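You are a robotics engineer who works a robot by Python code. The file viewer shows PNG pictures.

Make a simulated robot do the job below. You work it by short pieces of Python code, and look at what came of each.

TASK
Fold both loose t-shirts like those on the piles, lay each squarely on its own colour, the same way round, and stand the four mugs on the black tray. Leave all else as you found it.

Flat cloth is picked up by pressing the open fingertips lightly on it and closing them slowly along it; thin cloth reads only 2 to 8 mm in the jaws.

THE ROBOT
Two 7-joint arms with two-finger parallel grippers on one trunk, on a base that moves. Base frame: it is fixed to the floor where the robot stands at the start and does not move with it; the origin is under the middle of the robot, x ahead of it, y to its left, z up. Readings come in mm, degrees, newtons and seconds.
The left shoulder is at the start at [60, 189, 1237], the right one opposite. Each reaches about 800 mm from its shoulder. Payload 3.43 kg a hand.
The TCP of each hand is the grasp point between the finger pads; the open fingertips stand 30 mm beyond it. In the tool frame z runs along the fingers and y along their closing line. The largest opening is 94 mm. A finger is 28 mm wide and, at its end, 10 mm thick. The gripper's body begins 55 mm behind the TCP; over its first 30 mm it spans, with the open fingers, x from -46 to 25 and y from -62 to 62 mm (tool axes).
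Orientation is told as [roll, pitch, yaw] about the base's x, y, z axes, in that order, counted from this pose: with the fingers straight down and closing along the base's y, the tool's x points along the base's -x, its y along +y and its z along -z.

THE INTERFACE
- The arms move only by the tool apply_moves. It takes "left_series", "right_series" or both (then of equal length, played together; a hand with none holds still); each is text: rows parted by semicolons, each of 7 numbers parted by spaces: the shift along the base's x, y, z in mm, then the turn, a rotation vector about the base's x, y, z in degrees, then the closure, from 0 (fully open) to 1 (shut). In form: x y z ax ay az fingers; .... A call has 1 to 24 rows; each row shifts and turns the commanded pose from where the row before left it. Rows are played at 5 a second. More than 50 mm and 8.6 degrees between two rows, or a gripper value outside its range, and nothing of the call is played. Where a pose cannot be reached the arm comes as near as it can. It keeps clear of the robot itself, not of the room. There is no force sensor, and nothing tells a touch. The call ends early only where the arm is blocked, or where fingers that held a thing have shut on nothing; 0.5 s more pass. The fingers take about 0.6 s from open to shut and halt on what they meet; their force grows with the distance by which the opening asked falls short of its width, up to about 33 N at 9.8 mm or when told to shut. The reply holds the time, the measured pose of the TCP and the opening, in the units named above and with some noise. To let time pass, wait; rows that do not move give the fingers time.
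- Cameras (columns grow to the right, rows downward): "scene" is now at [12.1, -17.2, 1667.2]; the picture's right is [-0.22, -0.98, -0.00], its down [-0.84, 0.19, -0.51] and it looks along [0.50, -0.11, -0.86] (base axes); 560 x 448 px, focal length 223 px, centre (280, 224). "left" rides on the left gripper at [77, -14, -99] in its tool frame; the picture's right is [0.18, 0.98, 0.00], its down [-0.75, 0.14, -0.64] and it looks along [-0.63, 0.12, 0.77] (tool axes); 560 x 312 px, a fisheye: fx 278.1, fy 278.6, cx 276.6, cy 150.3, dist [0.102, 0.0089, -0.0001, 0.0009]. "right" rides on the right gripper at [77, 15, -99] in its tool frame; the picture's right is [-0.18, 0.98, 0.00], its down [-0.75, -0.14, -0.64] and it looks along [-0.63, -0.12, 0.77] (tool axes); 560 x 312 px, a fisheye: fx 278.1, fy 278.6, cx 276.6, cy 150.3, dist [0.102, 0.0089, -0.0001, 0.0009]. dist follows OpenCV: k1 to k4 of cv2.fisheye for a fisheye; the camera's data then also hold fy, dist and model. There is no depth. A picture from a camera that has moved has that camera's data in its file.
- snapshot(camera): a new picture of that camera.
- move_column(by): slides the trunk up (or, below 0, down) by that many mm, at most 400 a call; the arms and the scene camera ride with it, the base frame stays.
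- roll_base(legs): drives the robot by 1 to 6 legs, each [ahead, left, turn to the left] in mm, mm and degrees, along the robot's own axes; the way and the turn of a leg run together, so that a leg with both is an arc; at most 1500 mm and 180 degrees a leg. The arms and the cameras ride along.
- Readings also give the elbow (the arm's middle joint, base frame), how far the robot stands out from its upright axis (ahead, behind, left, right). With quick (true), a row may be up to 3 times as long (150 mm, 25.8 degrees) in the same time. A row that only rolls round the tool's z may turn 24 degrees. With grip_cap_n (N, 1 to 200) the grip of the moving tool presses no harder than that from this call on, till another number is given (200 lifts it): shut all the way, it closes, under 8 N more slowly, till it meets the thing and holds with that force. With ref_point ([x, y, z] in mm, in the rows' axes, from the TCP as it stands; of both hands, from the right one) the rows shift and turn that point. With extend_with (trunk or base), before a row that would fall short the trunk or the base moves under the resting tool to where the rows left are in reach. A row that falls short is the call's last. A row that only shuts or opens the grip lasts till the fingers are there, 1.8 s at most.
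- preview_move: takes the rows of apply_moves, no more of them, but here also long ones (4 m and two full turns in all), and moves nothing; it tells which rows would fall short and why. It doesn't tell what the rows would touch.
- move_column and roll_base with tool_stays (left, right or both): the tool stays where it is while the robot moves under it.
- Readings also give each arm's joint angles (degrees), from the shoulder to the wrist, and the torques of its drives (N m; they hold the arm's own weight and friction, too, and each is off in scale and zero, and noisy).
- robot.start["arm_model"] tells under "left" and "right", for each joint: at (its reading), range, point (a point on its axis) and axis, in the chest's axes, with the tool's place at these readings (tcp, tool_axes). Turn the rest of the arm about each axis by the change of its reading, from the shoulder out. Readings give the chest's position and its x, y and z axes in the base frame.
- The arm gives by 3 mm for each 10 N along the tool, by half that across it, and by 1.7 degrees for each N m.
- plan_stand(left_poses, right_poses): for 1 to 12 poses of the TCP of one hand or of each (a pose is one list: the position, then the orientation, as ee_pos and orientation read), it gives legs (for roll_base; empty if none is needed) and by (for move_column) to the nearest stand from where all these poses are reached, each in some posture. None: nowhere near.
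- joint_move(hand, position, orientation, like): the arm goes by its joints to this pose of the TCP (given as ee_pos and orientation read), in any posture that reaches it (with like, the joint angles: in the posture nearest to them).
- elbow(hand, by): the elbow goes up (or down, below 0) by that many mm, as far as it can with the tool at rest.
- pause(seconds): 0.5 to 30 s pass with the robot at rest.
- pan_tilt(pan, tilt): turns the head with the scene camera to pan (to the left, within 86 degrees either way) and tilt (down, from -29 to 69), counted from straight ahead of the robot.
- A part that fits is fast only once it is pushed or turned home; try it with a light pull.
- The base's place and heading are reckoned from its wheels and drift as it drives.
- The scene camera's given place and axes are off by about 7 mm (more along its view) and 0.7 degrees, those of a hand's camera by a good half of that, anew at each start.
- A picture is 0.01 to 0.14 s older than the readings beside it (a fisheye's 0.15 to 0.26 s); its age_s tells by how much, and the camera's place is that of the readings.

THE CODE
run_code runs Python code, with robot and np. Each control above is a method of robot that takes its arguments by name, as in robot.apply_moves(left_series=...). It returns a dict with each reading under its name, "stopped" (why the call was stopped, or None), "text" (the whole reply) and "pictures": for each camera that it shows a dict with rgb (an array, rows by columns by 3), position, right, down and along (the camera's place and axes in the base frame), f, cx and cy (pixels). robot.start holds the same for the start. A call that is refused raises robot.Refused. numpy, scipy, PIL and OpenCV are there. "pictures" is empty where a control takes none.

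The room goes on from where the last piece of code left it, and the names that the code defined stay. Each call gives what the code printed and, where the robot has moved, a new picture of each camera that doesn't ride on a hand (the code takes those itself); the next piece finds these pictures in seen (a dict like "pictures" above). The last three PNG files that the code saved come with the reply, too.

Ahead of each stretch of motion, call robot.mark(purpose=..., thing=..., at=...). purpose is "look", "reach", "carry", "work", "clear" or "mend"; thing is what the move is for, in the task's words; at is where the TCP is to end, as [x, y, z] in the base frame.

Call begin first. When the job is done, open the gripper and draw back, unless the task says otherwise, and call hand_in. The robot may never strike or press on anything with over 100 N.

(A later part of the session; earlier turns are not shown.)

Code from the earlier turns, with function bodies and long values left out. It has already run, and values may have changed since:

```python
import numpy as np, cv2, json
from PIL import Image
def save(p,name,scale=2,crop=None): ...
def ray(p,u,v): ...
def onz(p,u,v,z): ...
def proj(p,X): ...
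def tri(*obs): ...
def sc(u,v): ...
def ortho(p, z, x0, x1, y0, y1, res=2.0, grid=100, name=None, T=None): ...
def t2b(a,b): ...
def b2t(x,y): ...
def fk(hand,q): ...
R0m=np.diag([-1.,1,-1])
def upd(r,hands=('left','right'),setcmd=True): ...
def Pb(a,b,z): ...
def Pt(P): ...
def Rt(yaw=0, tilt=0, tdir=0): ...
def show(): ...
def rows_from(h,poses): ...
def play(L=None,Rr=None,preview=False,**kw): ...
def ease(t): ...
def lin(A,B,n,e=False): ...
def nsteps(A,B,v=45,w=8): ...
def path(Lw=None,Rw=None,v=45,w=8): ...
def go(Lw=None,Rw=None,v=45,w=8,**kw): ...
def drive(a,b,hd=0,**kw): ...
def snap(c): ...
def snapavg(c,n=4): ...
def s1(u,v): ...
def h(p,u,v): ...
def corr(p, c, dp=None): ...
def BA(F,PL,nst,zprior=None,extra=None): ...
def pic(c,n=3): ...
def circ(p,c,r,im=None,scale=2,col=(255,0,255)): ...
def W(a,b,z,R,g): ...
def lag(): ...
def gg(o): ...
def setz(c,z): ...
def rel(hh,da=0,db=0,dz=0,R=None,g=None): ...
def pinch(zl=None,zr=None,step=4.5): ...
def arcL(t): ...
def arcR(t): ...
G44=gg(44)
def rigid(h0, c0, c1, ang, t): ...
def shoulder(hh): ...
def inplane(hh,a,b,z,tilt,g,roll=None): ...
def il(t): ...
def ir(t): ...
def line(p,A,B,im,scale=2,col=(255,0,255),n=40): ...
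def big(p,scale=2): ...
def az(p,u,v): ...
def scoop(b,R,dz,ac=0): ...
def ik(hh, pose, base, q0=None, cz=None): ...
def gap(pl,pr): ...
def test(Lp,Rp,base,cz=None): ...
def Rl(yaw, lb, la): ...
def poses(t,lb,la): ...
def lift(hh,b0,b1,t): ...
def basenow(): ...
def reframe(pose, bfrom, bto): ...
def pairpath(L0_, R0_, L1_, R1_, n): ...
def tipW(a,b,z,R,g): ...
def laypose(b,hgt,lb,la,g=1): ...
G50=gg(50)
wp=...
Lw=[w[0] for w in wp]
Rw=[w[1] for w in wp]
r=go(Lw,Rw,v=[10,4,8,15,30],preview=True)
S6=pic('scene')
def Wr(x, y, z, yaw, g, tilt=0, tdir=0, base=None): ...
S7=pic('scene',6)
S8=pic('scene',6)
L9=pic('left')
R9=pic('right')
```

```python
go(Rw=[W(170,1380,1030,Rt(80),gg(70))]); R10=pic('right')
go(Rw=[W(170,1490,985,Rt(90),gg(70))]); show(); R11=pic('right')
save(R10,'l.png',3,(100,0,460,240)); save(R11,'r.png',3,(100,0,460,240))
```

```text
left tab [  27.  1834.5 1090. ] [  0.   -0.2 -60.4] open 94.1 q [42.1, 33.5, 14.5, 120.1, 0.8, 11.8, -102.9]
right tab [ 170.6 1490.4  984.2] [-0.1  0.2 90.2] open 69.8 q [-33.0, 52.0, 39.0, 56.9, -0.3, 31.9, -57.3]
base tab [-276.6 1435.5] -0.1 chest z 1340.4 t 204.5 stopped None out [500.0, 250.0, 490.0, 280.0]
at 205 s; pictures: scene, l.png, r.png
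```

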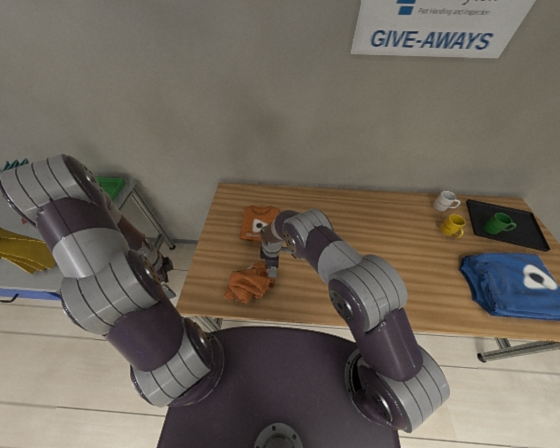

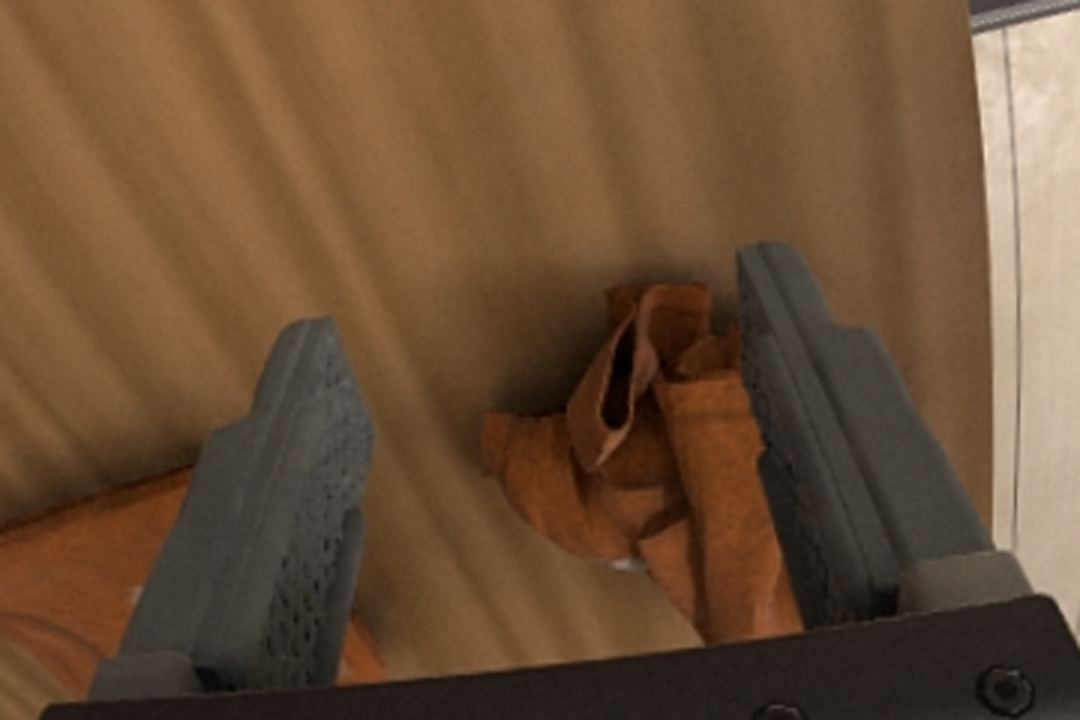

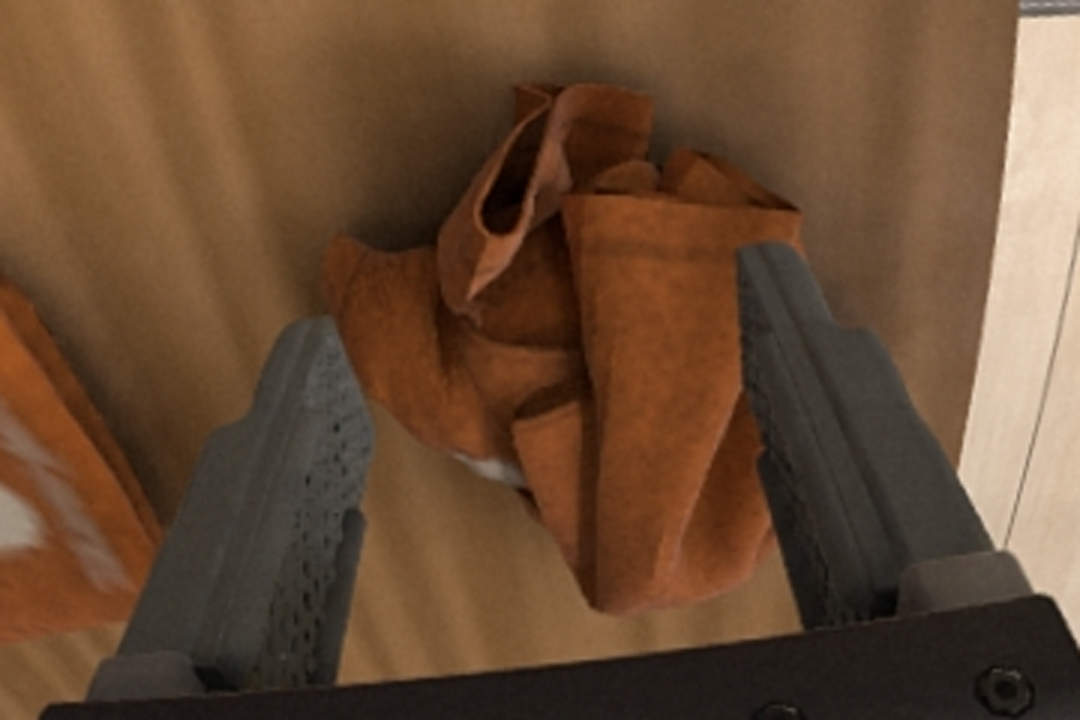

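```python
R11=pic('right',10)
def enh(im,clip=3):
    lab=cv2.cvtColor(im,cv2.COLOR_RGB2LAB); lab[...,0]=cv2.createCLAHE(clip,(3,3)).apply(lab[...,0]); return cv2.cvtColor(lab,cv2.COLOR_LAB2RGB)
save(enh(R11['rgb'][15:215,200:380]),'r.png',5)
def h3(p,u,v): return (p,100+u/3-1/3,v/3-1/3)
for nm,o in {'flat corner':[h3(R10,655,382),h3(R11,563,196)],'tube tip':[h3(R10,596,468),h3(R11,467,302)],'tube end':[h3(R10,709,285),h3(R11,652,96)],'tube end2':[h3(R10,608,289),h3(R11,515,87)],'tube bend':[h3(R10,640,305),h3(R11,555,103)]}.items():
    X,e=tri(*o); print(nm,Pt(X).round(1),e)
save(enh(pic('left',8)['rgb'][80:200,180:310]),'l.png',7)
```

```text
flat corner [ 164.3 1512.9  844.9] [0.1, 0.1]
tube tip [ 197.5 1533.4  863.9] [0.4, 0.4]
tube end [ 131.1 1498.2  807. ] [0.1, 0.1]
tube end2 [ 175.  1490.2  798.1] [0.5, 0.5]
tube bend [ 162.5 1493.2  814.7] [0.2, 0.2]
at 205 s; pictures: r.png, l.png
```

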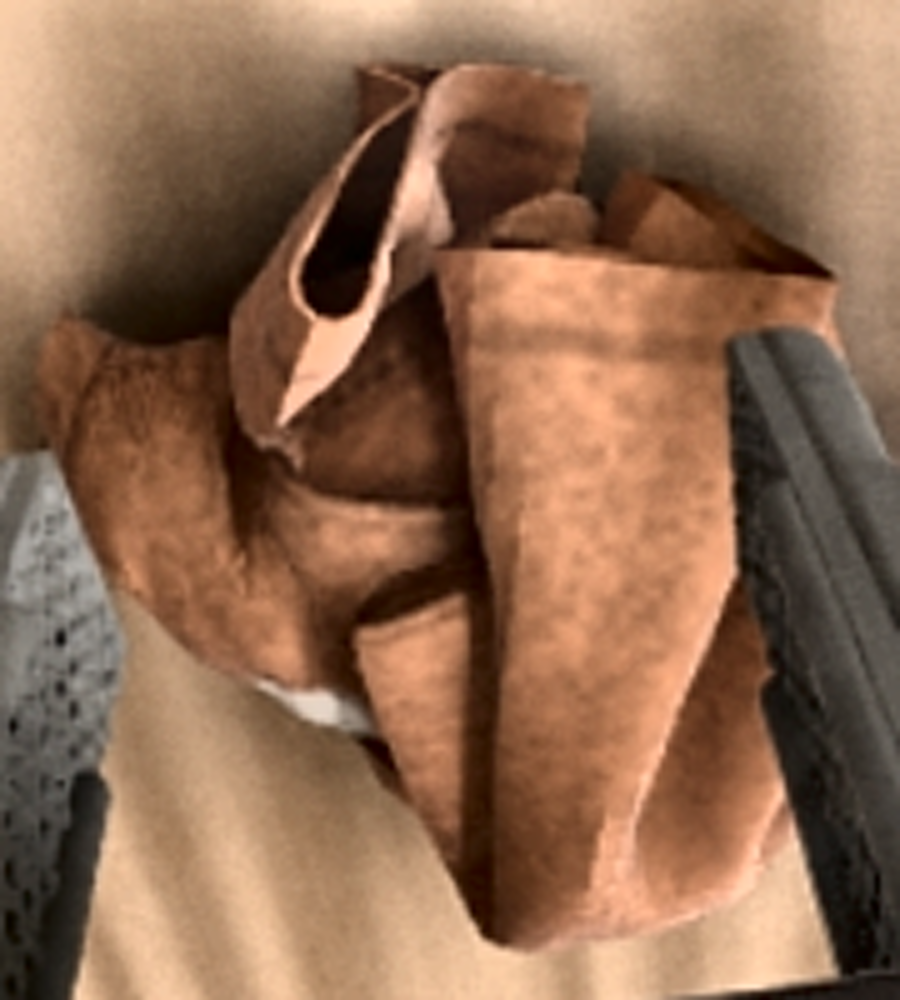

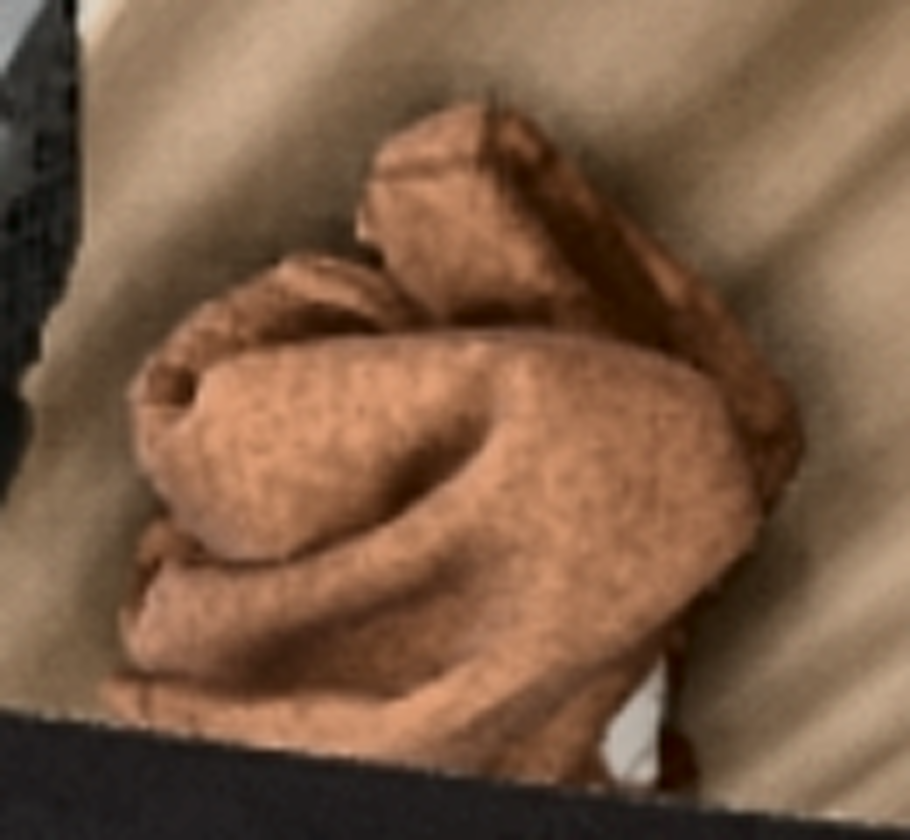

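```python
RT=Rt(49); G34=gg(34)
robot.mark(purpose='reach',thing='hem corner of the orange t-shirt',at=list(Pb(194,1526,870)))
go(Rw=[W(194,1526,912,RT,G34)],v=35); show(); R12=pic('right',6)
im=big(R12,4)
for c,col in(((197.5,1533.4,863.9),(0,255,255)),((164.3,1512.9,844.9),(0,255,0))):
    u=(proj(R12,Pb(*c))+0.5)*4; cv2.circle(im,(int(u[0]),int(u[1])),6,col,1)
def foot(p,pose,o,im,scale,col=(255,0,255)):
    M=pose[1].as_matrix()@R0m
    for sy in(-1,1):
        P=np.array([pose[0]+M@np.array([x,sy*y,30]) for x,y in((-9,o/2),(9,o/2),(9,o/2+10),(-9,o/2+10))])
        uv=(proj(p,P)+0.5)*scale; cv2.polylines(im,[uv.astype(np.int32)],True,col,1,cv2.LINE_AA)
foot(R12,W(194,1526,872,RT,0),34,im,4)
Image.fromarray(im[0:900,600:1700]).save('r.png')
```

```text
left tab [  27.  1835.  1089.9] [  0.   -0.2 -60.4] open 94.1 q [42.1, 33.5, 14.5, 120.1, 0.8, 11.8, -102.9]
right tab [ 194.9 1526.5  911.4] [-0.2 -0.1 49. ] open 33.6 q [-34.9, 76.4, 26.9, 38.5, -0.2, 38.1, -14.3]
base tab [-276.6 1435.5] -0.1 chest z 1340.4 t 206.3 stopped None out [520.0, 250.0, 490.0, 280.0]
at 206 s; pictures: scene, r.png
```

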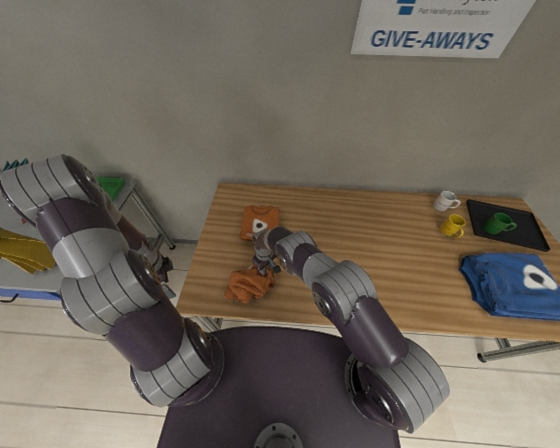

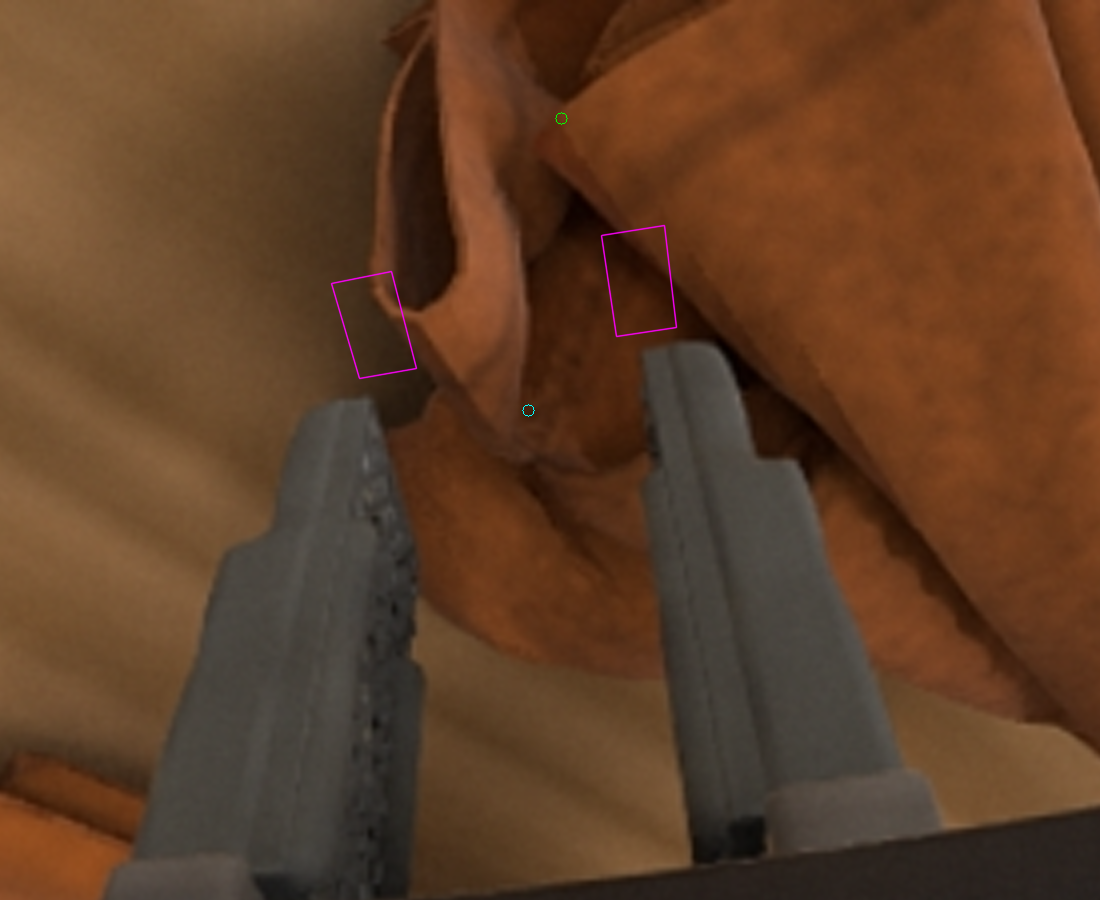

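```python
G38=gg(38)
go(Rw=[W(199,1521,892,RT,G38),W(199,1521,869,RT,G38)],v=[20,12])
play(Rr=[W(199,1521,869,RT,1)]); show()
R12=pic('right'); save(R12,'r.png')
```

```text
left tab [  27.1 1835.  1089.8] [  0.   -0.2 -60.4] open 94.1 q [42.1, 33.5, 14.5, 120.1, 0.8, 11.8, -102.9]
right tab [ 199.6 1521.6  868.2] [-0.1  0.1 49. ] open 5.4 q [-34.2, 88.7, 20.6, 30.7, -0.2, 40.0, -15.1]
base tab [-276.6 1435.5] -0.1 chest z 1340.4 t 208.1 stopped None out [520.0, 250.0, 490.0, 280.0]
at 208 s; pictures: scene, r.png
```

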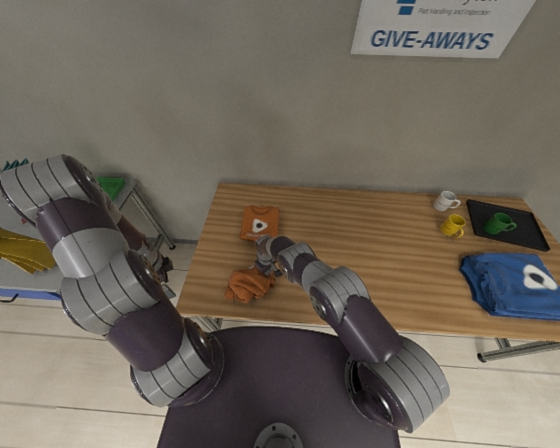

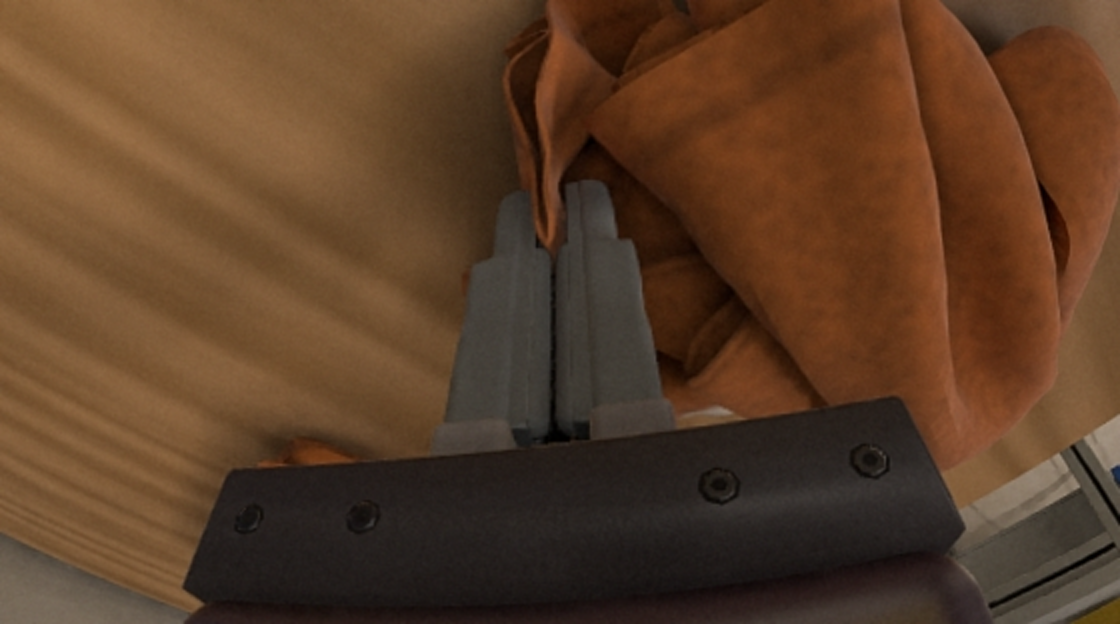

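```python
robot.mark(purpose='work',thing='orange t-shirt',at=list(Pb(200,1340,1030)))
go([W(60,1800,1070,Rt(-70),G50),W(130,1720,1040,Rt(-90),G50)],[W(203,1490,930,Rt(55),1),W(210,1350,1010,Rt(80),1)],v=28); show()
L12=pic('left',4);R12=pic('right',4);S9=pic('scene',4); save(R12,'r.png'); save(L12,'l.png'); save(S9,'a.png',7,(190,210,350,330))
```

```text
left tab [ 130.3 1720.6 1039.3] [  0.    0.  -90.2] open 49.9 q [16.5, 44.8, 15.0, 108.6, 0.2, 11.5, -106.5]
right tab [ 211.5 1349.8 1009.1] [ 0.2  0.  80. ] open 5.4 q [-14.3, 43.2, 44.3, 61.5, 0.1, 31.1, -66.1]
base tab [-276.6 1435.5] -0.1 chest z 1340.9 t 211.3 stopped None out [540.0, 250.0, 390.0, 270.0]
at 212 s; pictures: scene, r.png, l.png, a.png
```

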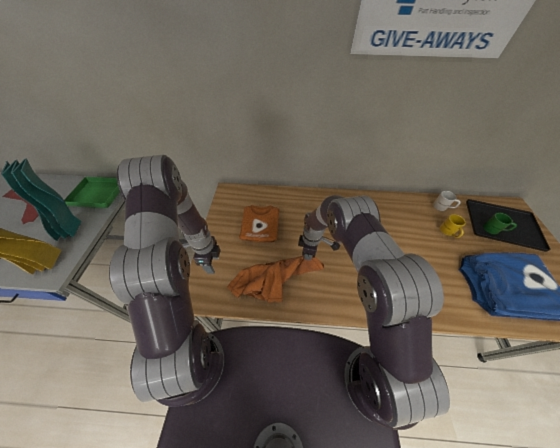

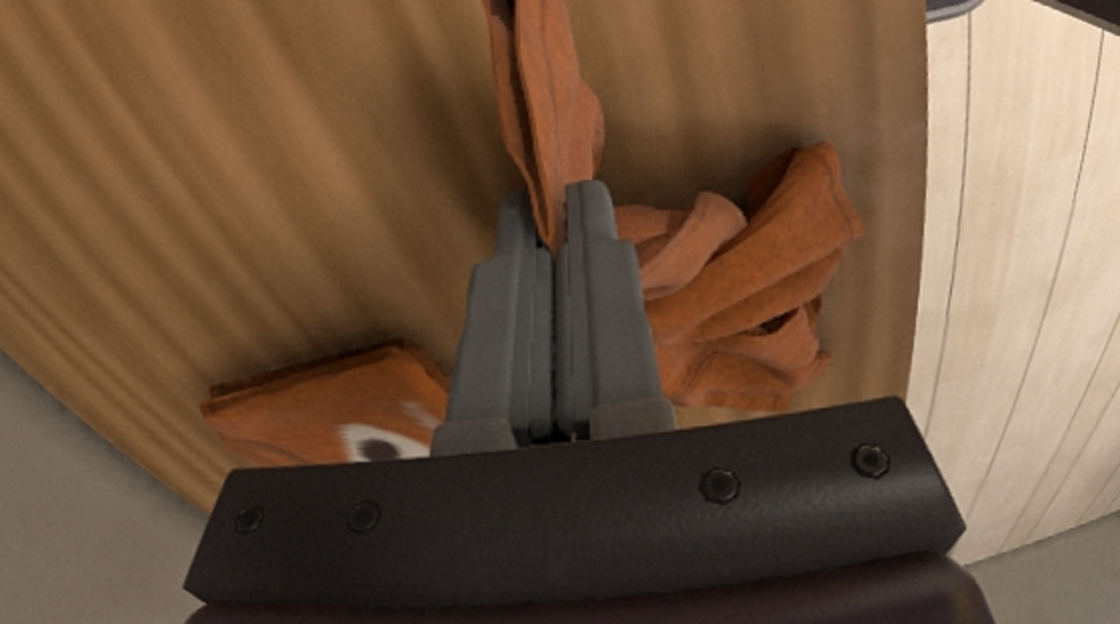

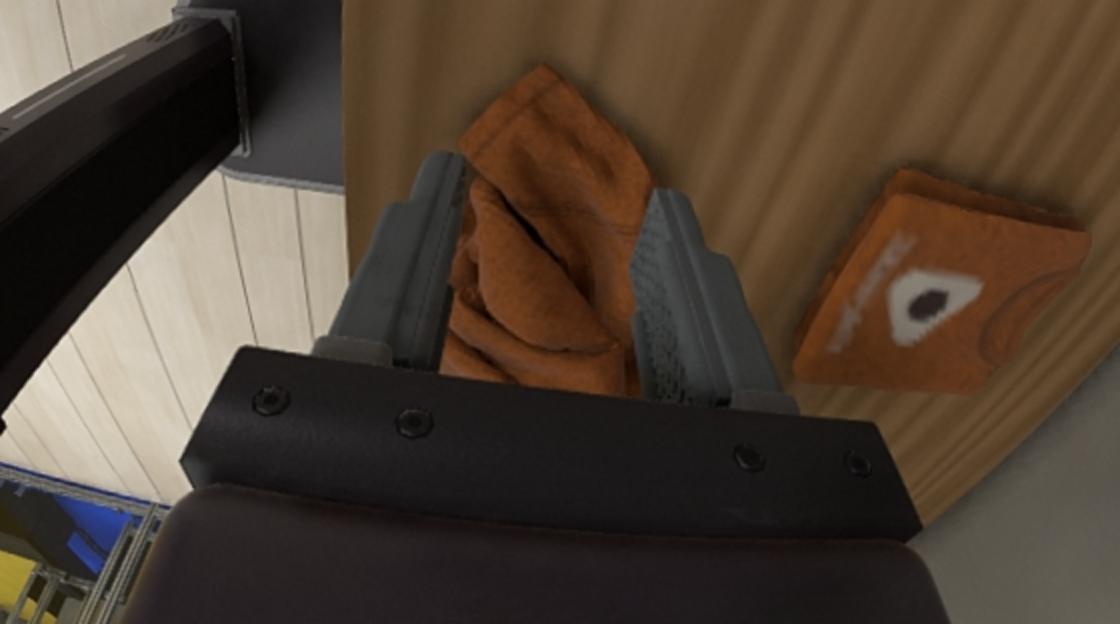

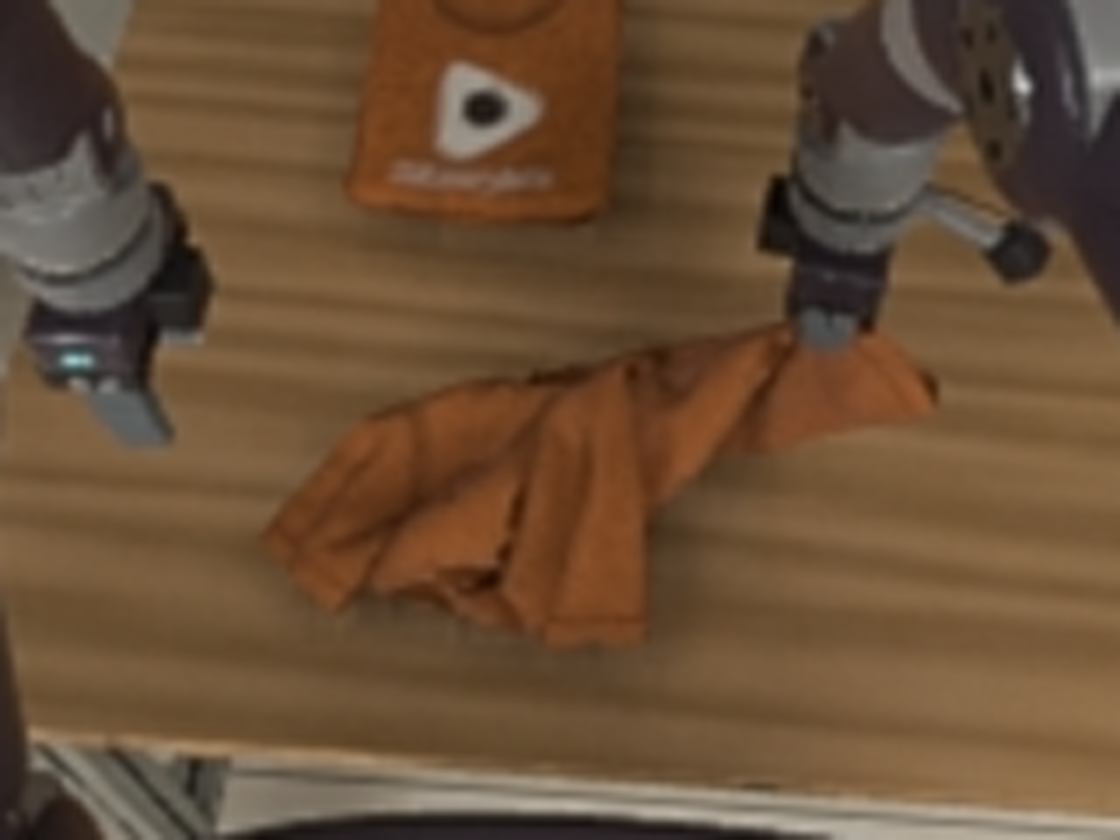

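```python
S9=pic('scene',16); save(enh(S9['rgb'][245:310,222:332],2),'a.png',11)
R12=pic('right',8); save(enh(R12['rgb'][0:215,215:450],2),'r.png',4.5)
L12=pic('left',8); save(enh(L12['rgb'][20:205,200:350],2),'l.png',5)
```

```text
at 212 s; pictures: a.png, r.png, l.png
```

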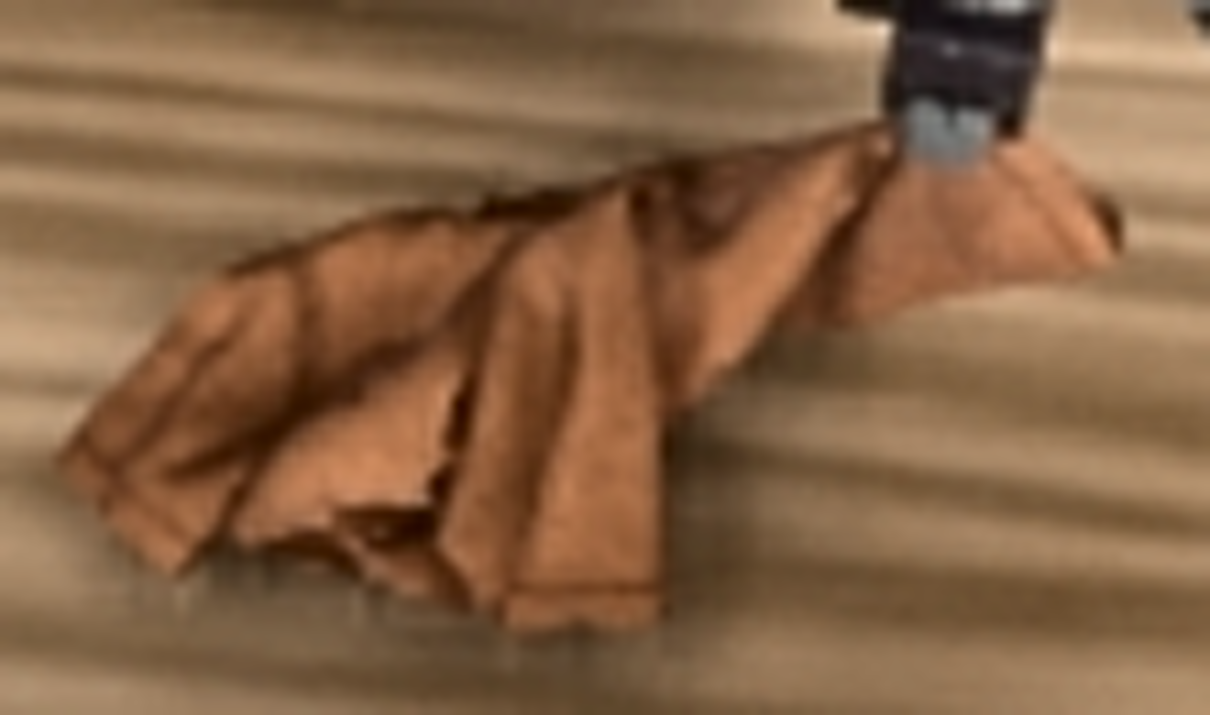

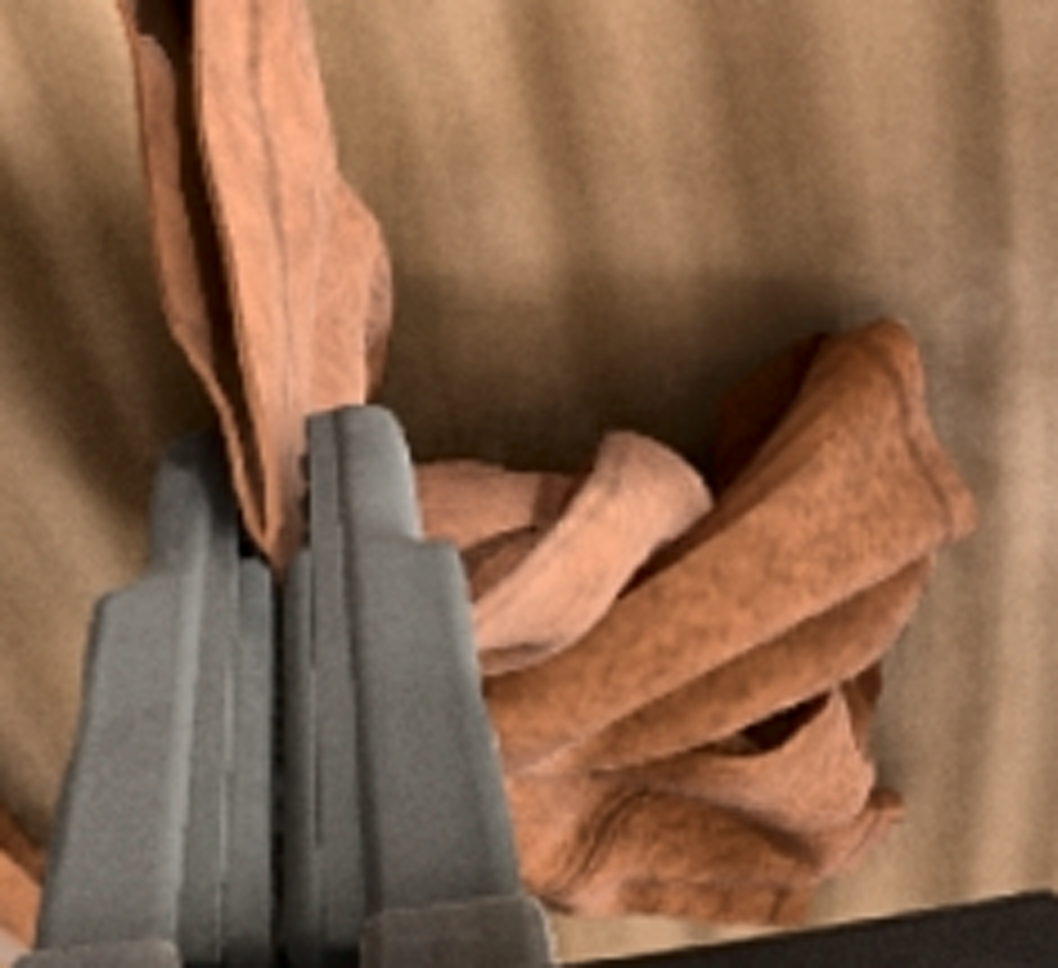

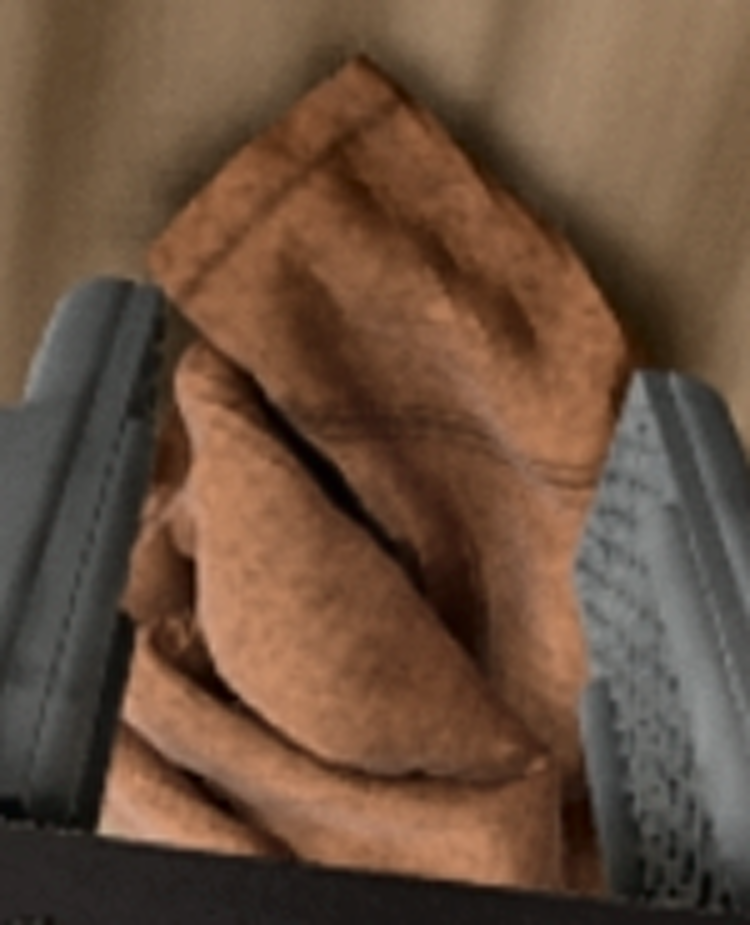

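```python
print(Pt(onz(S9,222+295/11,245+262/11,820)).round(), Pt(onz(S9,222+55/11,245+462/11,810)).round(), Pt(onz(S9,222+175/11,245+575/11,810)).round())
print(Pt(tri((S9,222+55/11-.45,245+462/11-.45),(L12,200+360/5-.4,20+55/5-.4))[0]))
robot.mark(purpose='reach',thing='shoulder of the orange t-shirt',at=list(Pb(195,1600,835)))
go([W(190,1605,925,Rt(-65),G44)],v=40); show()
L13=pic('left',8); save(enh(L13['rgb'],1.5),'l.png',2.4)
ortho(L13,820,50,330,1400,1750,0.4,50,'o.png',T=t2b);
```

```text
[ 212. 1613.  820.] [ 121. 1699.  810.] [  78. 1641.  810.]
[ 126.3354055  1703.34105373  801.1       ]
left tab [ 190.9 1605.2  924.8] [  0.    0.1 -65. ] open 44.0 q [-2.0, 68.3, 13.6, 85.7, -0.5, 12.3, -62.2]
right tab [ 211.5 1349.5 1009. ] [ 0.2  0.  79.9] open 5.4 q [-14.3, 43.1, 44.4, 61.6, 0.1, 31.0, -66.1]
base tab [-276.6 1435.5] -0.1 chest z 1340.6 t 213.7 stopped None out [540.0, 250.0, 260.0, 270.0]
at 214 s; pictures: scene, l.png, o.png
```

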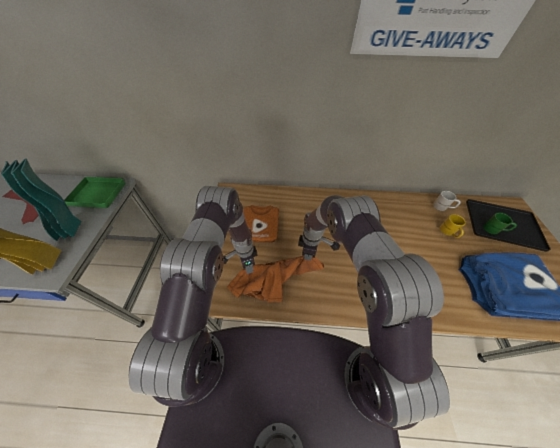

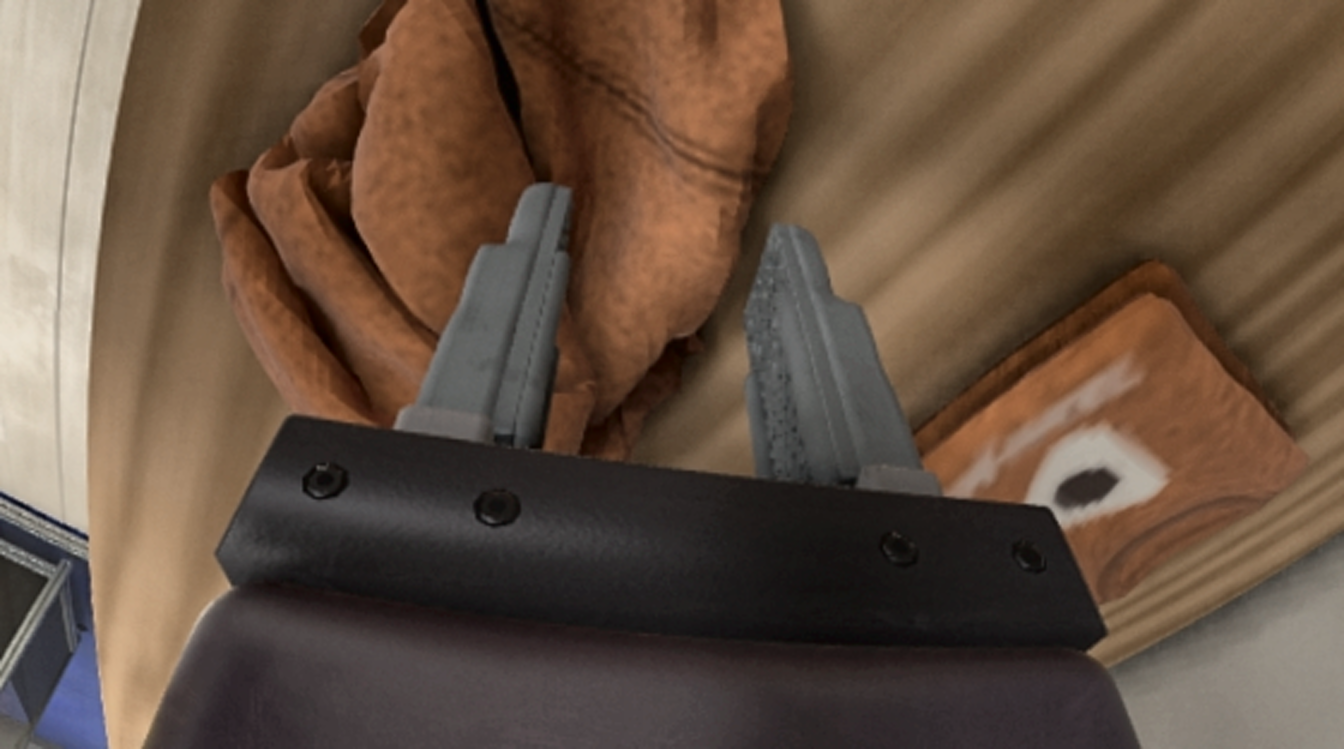

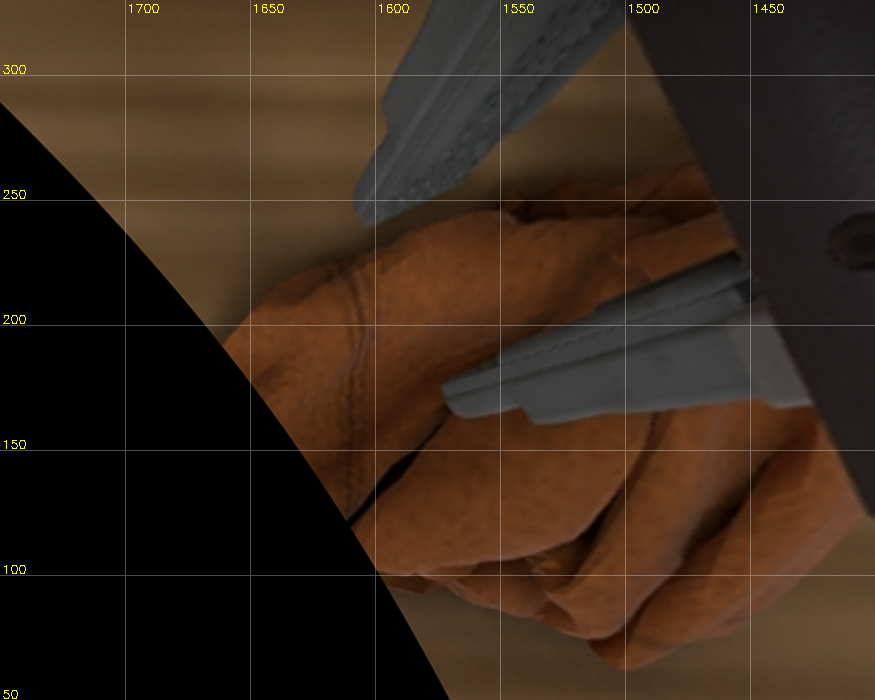

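```python
RT=Rt(-65); G48=gg(48)
go([W(205,1620,870,RT,G48),W(205,1620,837,RT,G48)],v=[28,12]); lag()
L14=pic('left'); save(L14,'r.png')
pinch(zl=836,step=7); show()
L14=pic('left'); save(L14,'l.png')
```

```text
left lag [ 0.6  0.6 -0.5] tq [0.66, -23.83, -8.59, -0.42, 0.3, 0.05, 0.13]
right lag [ 1.3 -0.2 -0.7] tq [0.02, -16.17, -8.3, -3.52, -0.1, 0.06, 0.0]
left tab [ 205.4 1620.5  836.1] [  0.   -0.1 -65.1] open 6.2 q [0.2, 86.9, 10.6, 67.1, 0.1, 15.1, -65.1]
right tab [ 211.2 1349.6 1009.3] [ 0.2  0.  79.9] open 5.4 q [-14.3, 43.0, 44.4, 61.6, 0.1, 31.0, -66.1]
base tab [-276.6 1435.5] -0.1 chest z 1340.6 t 223.6 stopped None out [540.0, 250.0, 280.0, 270.0]
at 224 s; pictures: scene, r.png, l.png
```

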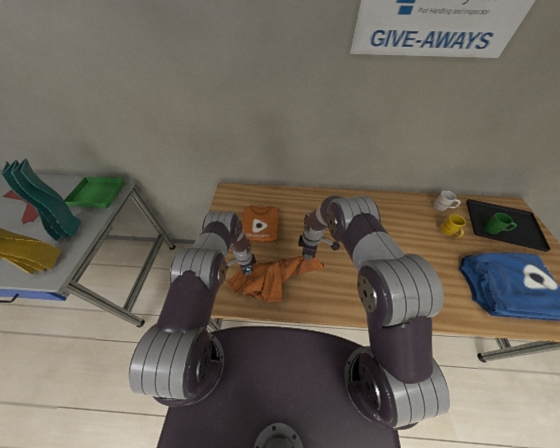

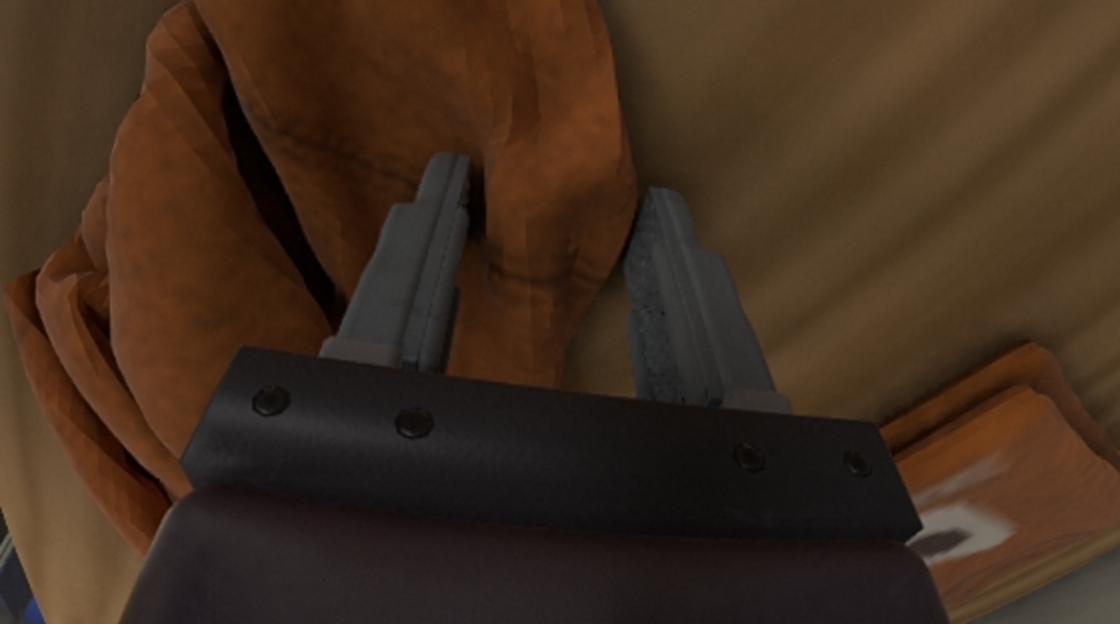

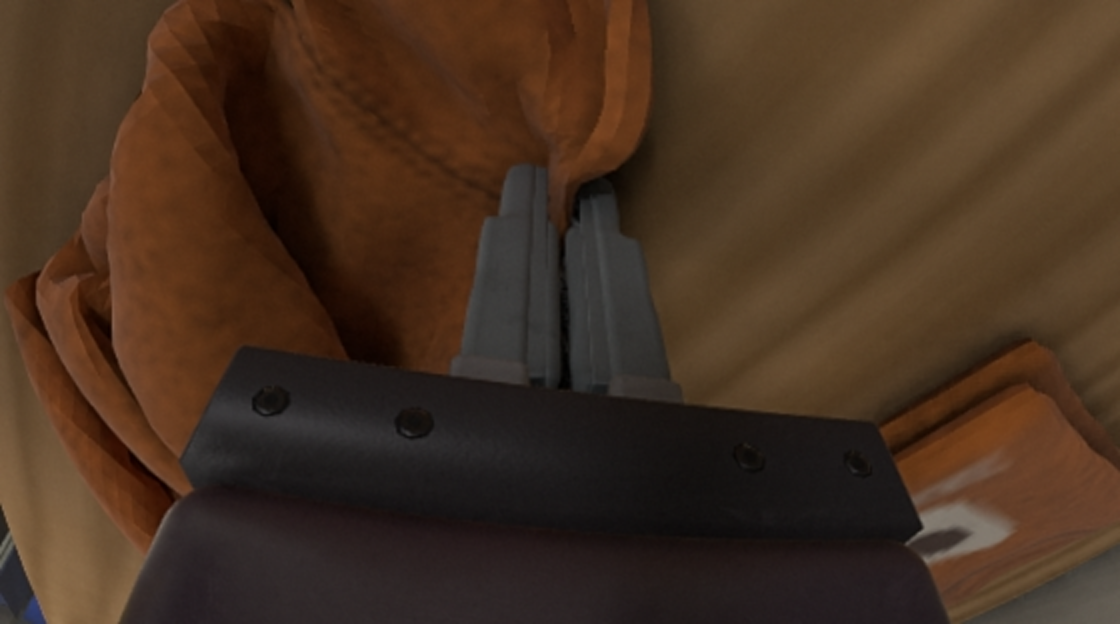

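```python
robot.mark(purpose='work',thing='orange t-shirt',at=list(Pb(190,1620,1330)))
Lw=[W(203,1622,930,Rt(-80),1),W(195,1622,1100,Rt(-90,10,0),1),W(190,1620,1255,Rt(-90,25,0),1)]
Rw=[W(207,1320,1030,Rt(85),1),W(197,1270,1110,Rt(90,10,0),1),W(190,1255,1215,Rt(90,25,0),1)]
r=go(Lw,Rw,preview=True)
if 'every row' in r['text']:
    go(Lw,Rw); r=robot.move_column(by=75); upd(r); show()
    r=robot.pause(seconds=0.6); upd(r,setcmd=False)
S10=pic('scene',6); save(enh(S10['rgb'][130:330,170:400],1.5),'a.png',5)
L14=pic('left'); save(L14,'l.png'); R14=pic('right'); save(R14,'r.png')
```

```text
every row is in reach
left tab [ 190.2 1620.6 1329.5] [ 24.9  -0.1 -89.9] open 6.2 q [0.3, 12.5, 7.4, 122.2, 0.0, 12.9, -89.7]
right tab [ 189.5 1255.3 1288.8] [-25.2   0.2  90. ] open 5.1 q [-2.5, -7.1, 52.1, 95.5, -4.2, 14.3, -84.1]
base tab [-276.6 1435.5] -0.1 chest z 1416.0 t 229.3 stopped None out [490.0, 250.0, 300.0, 280.0]
at 232 s; pictures: scene, a.png, l.png, r.png
```

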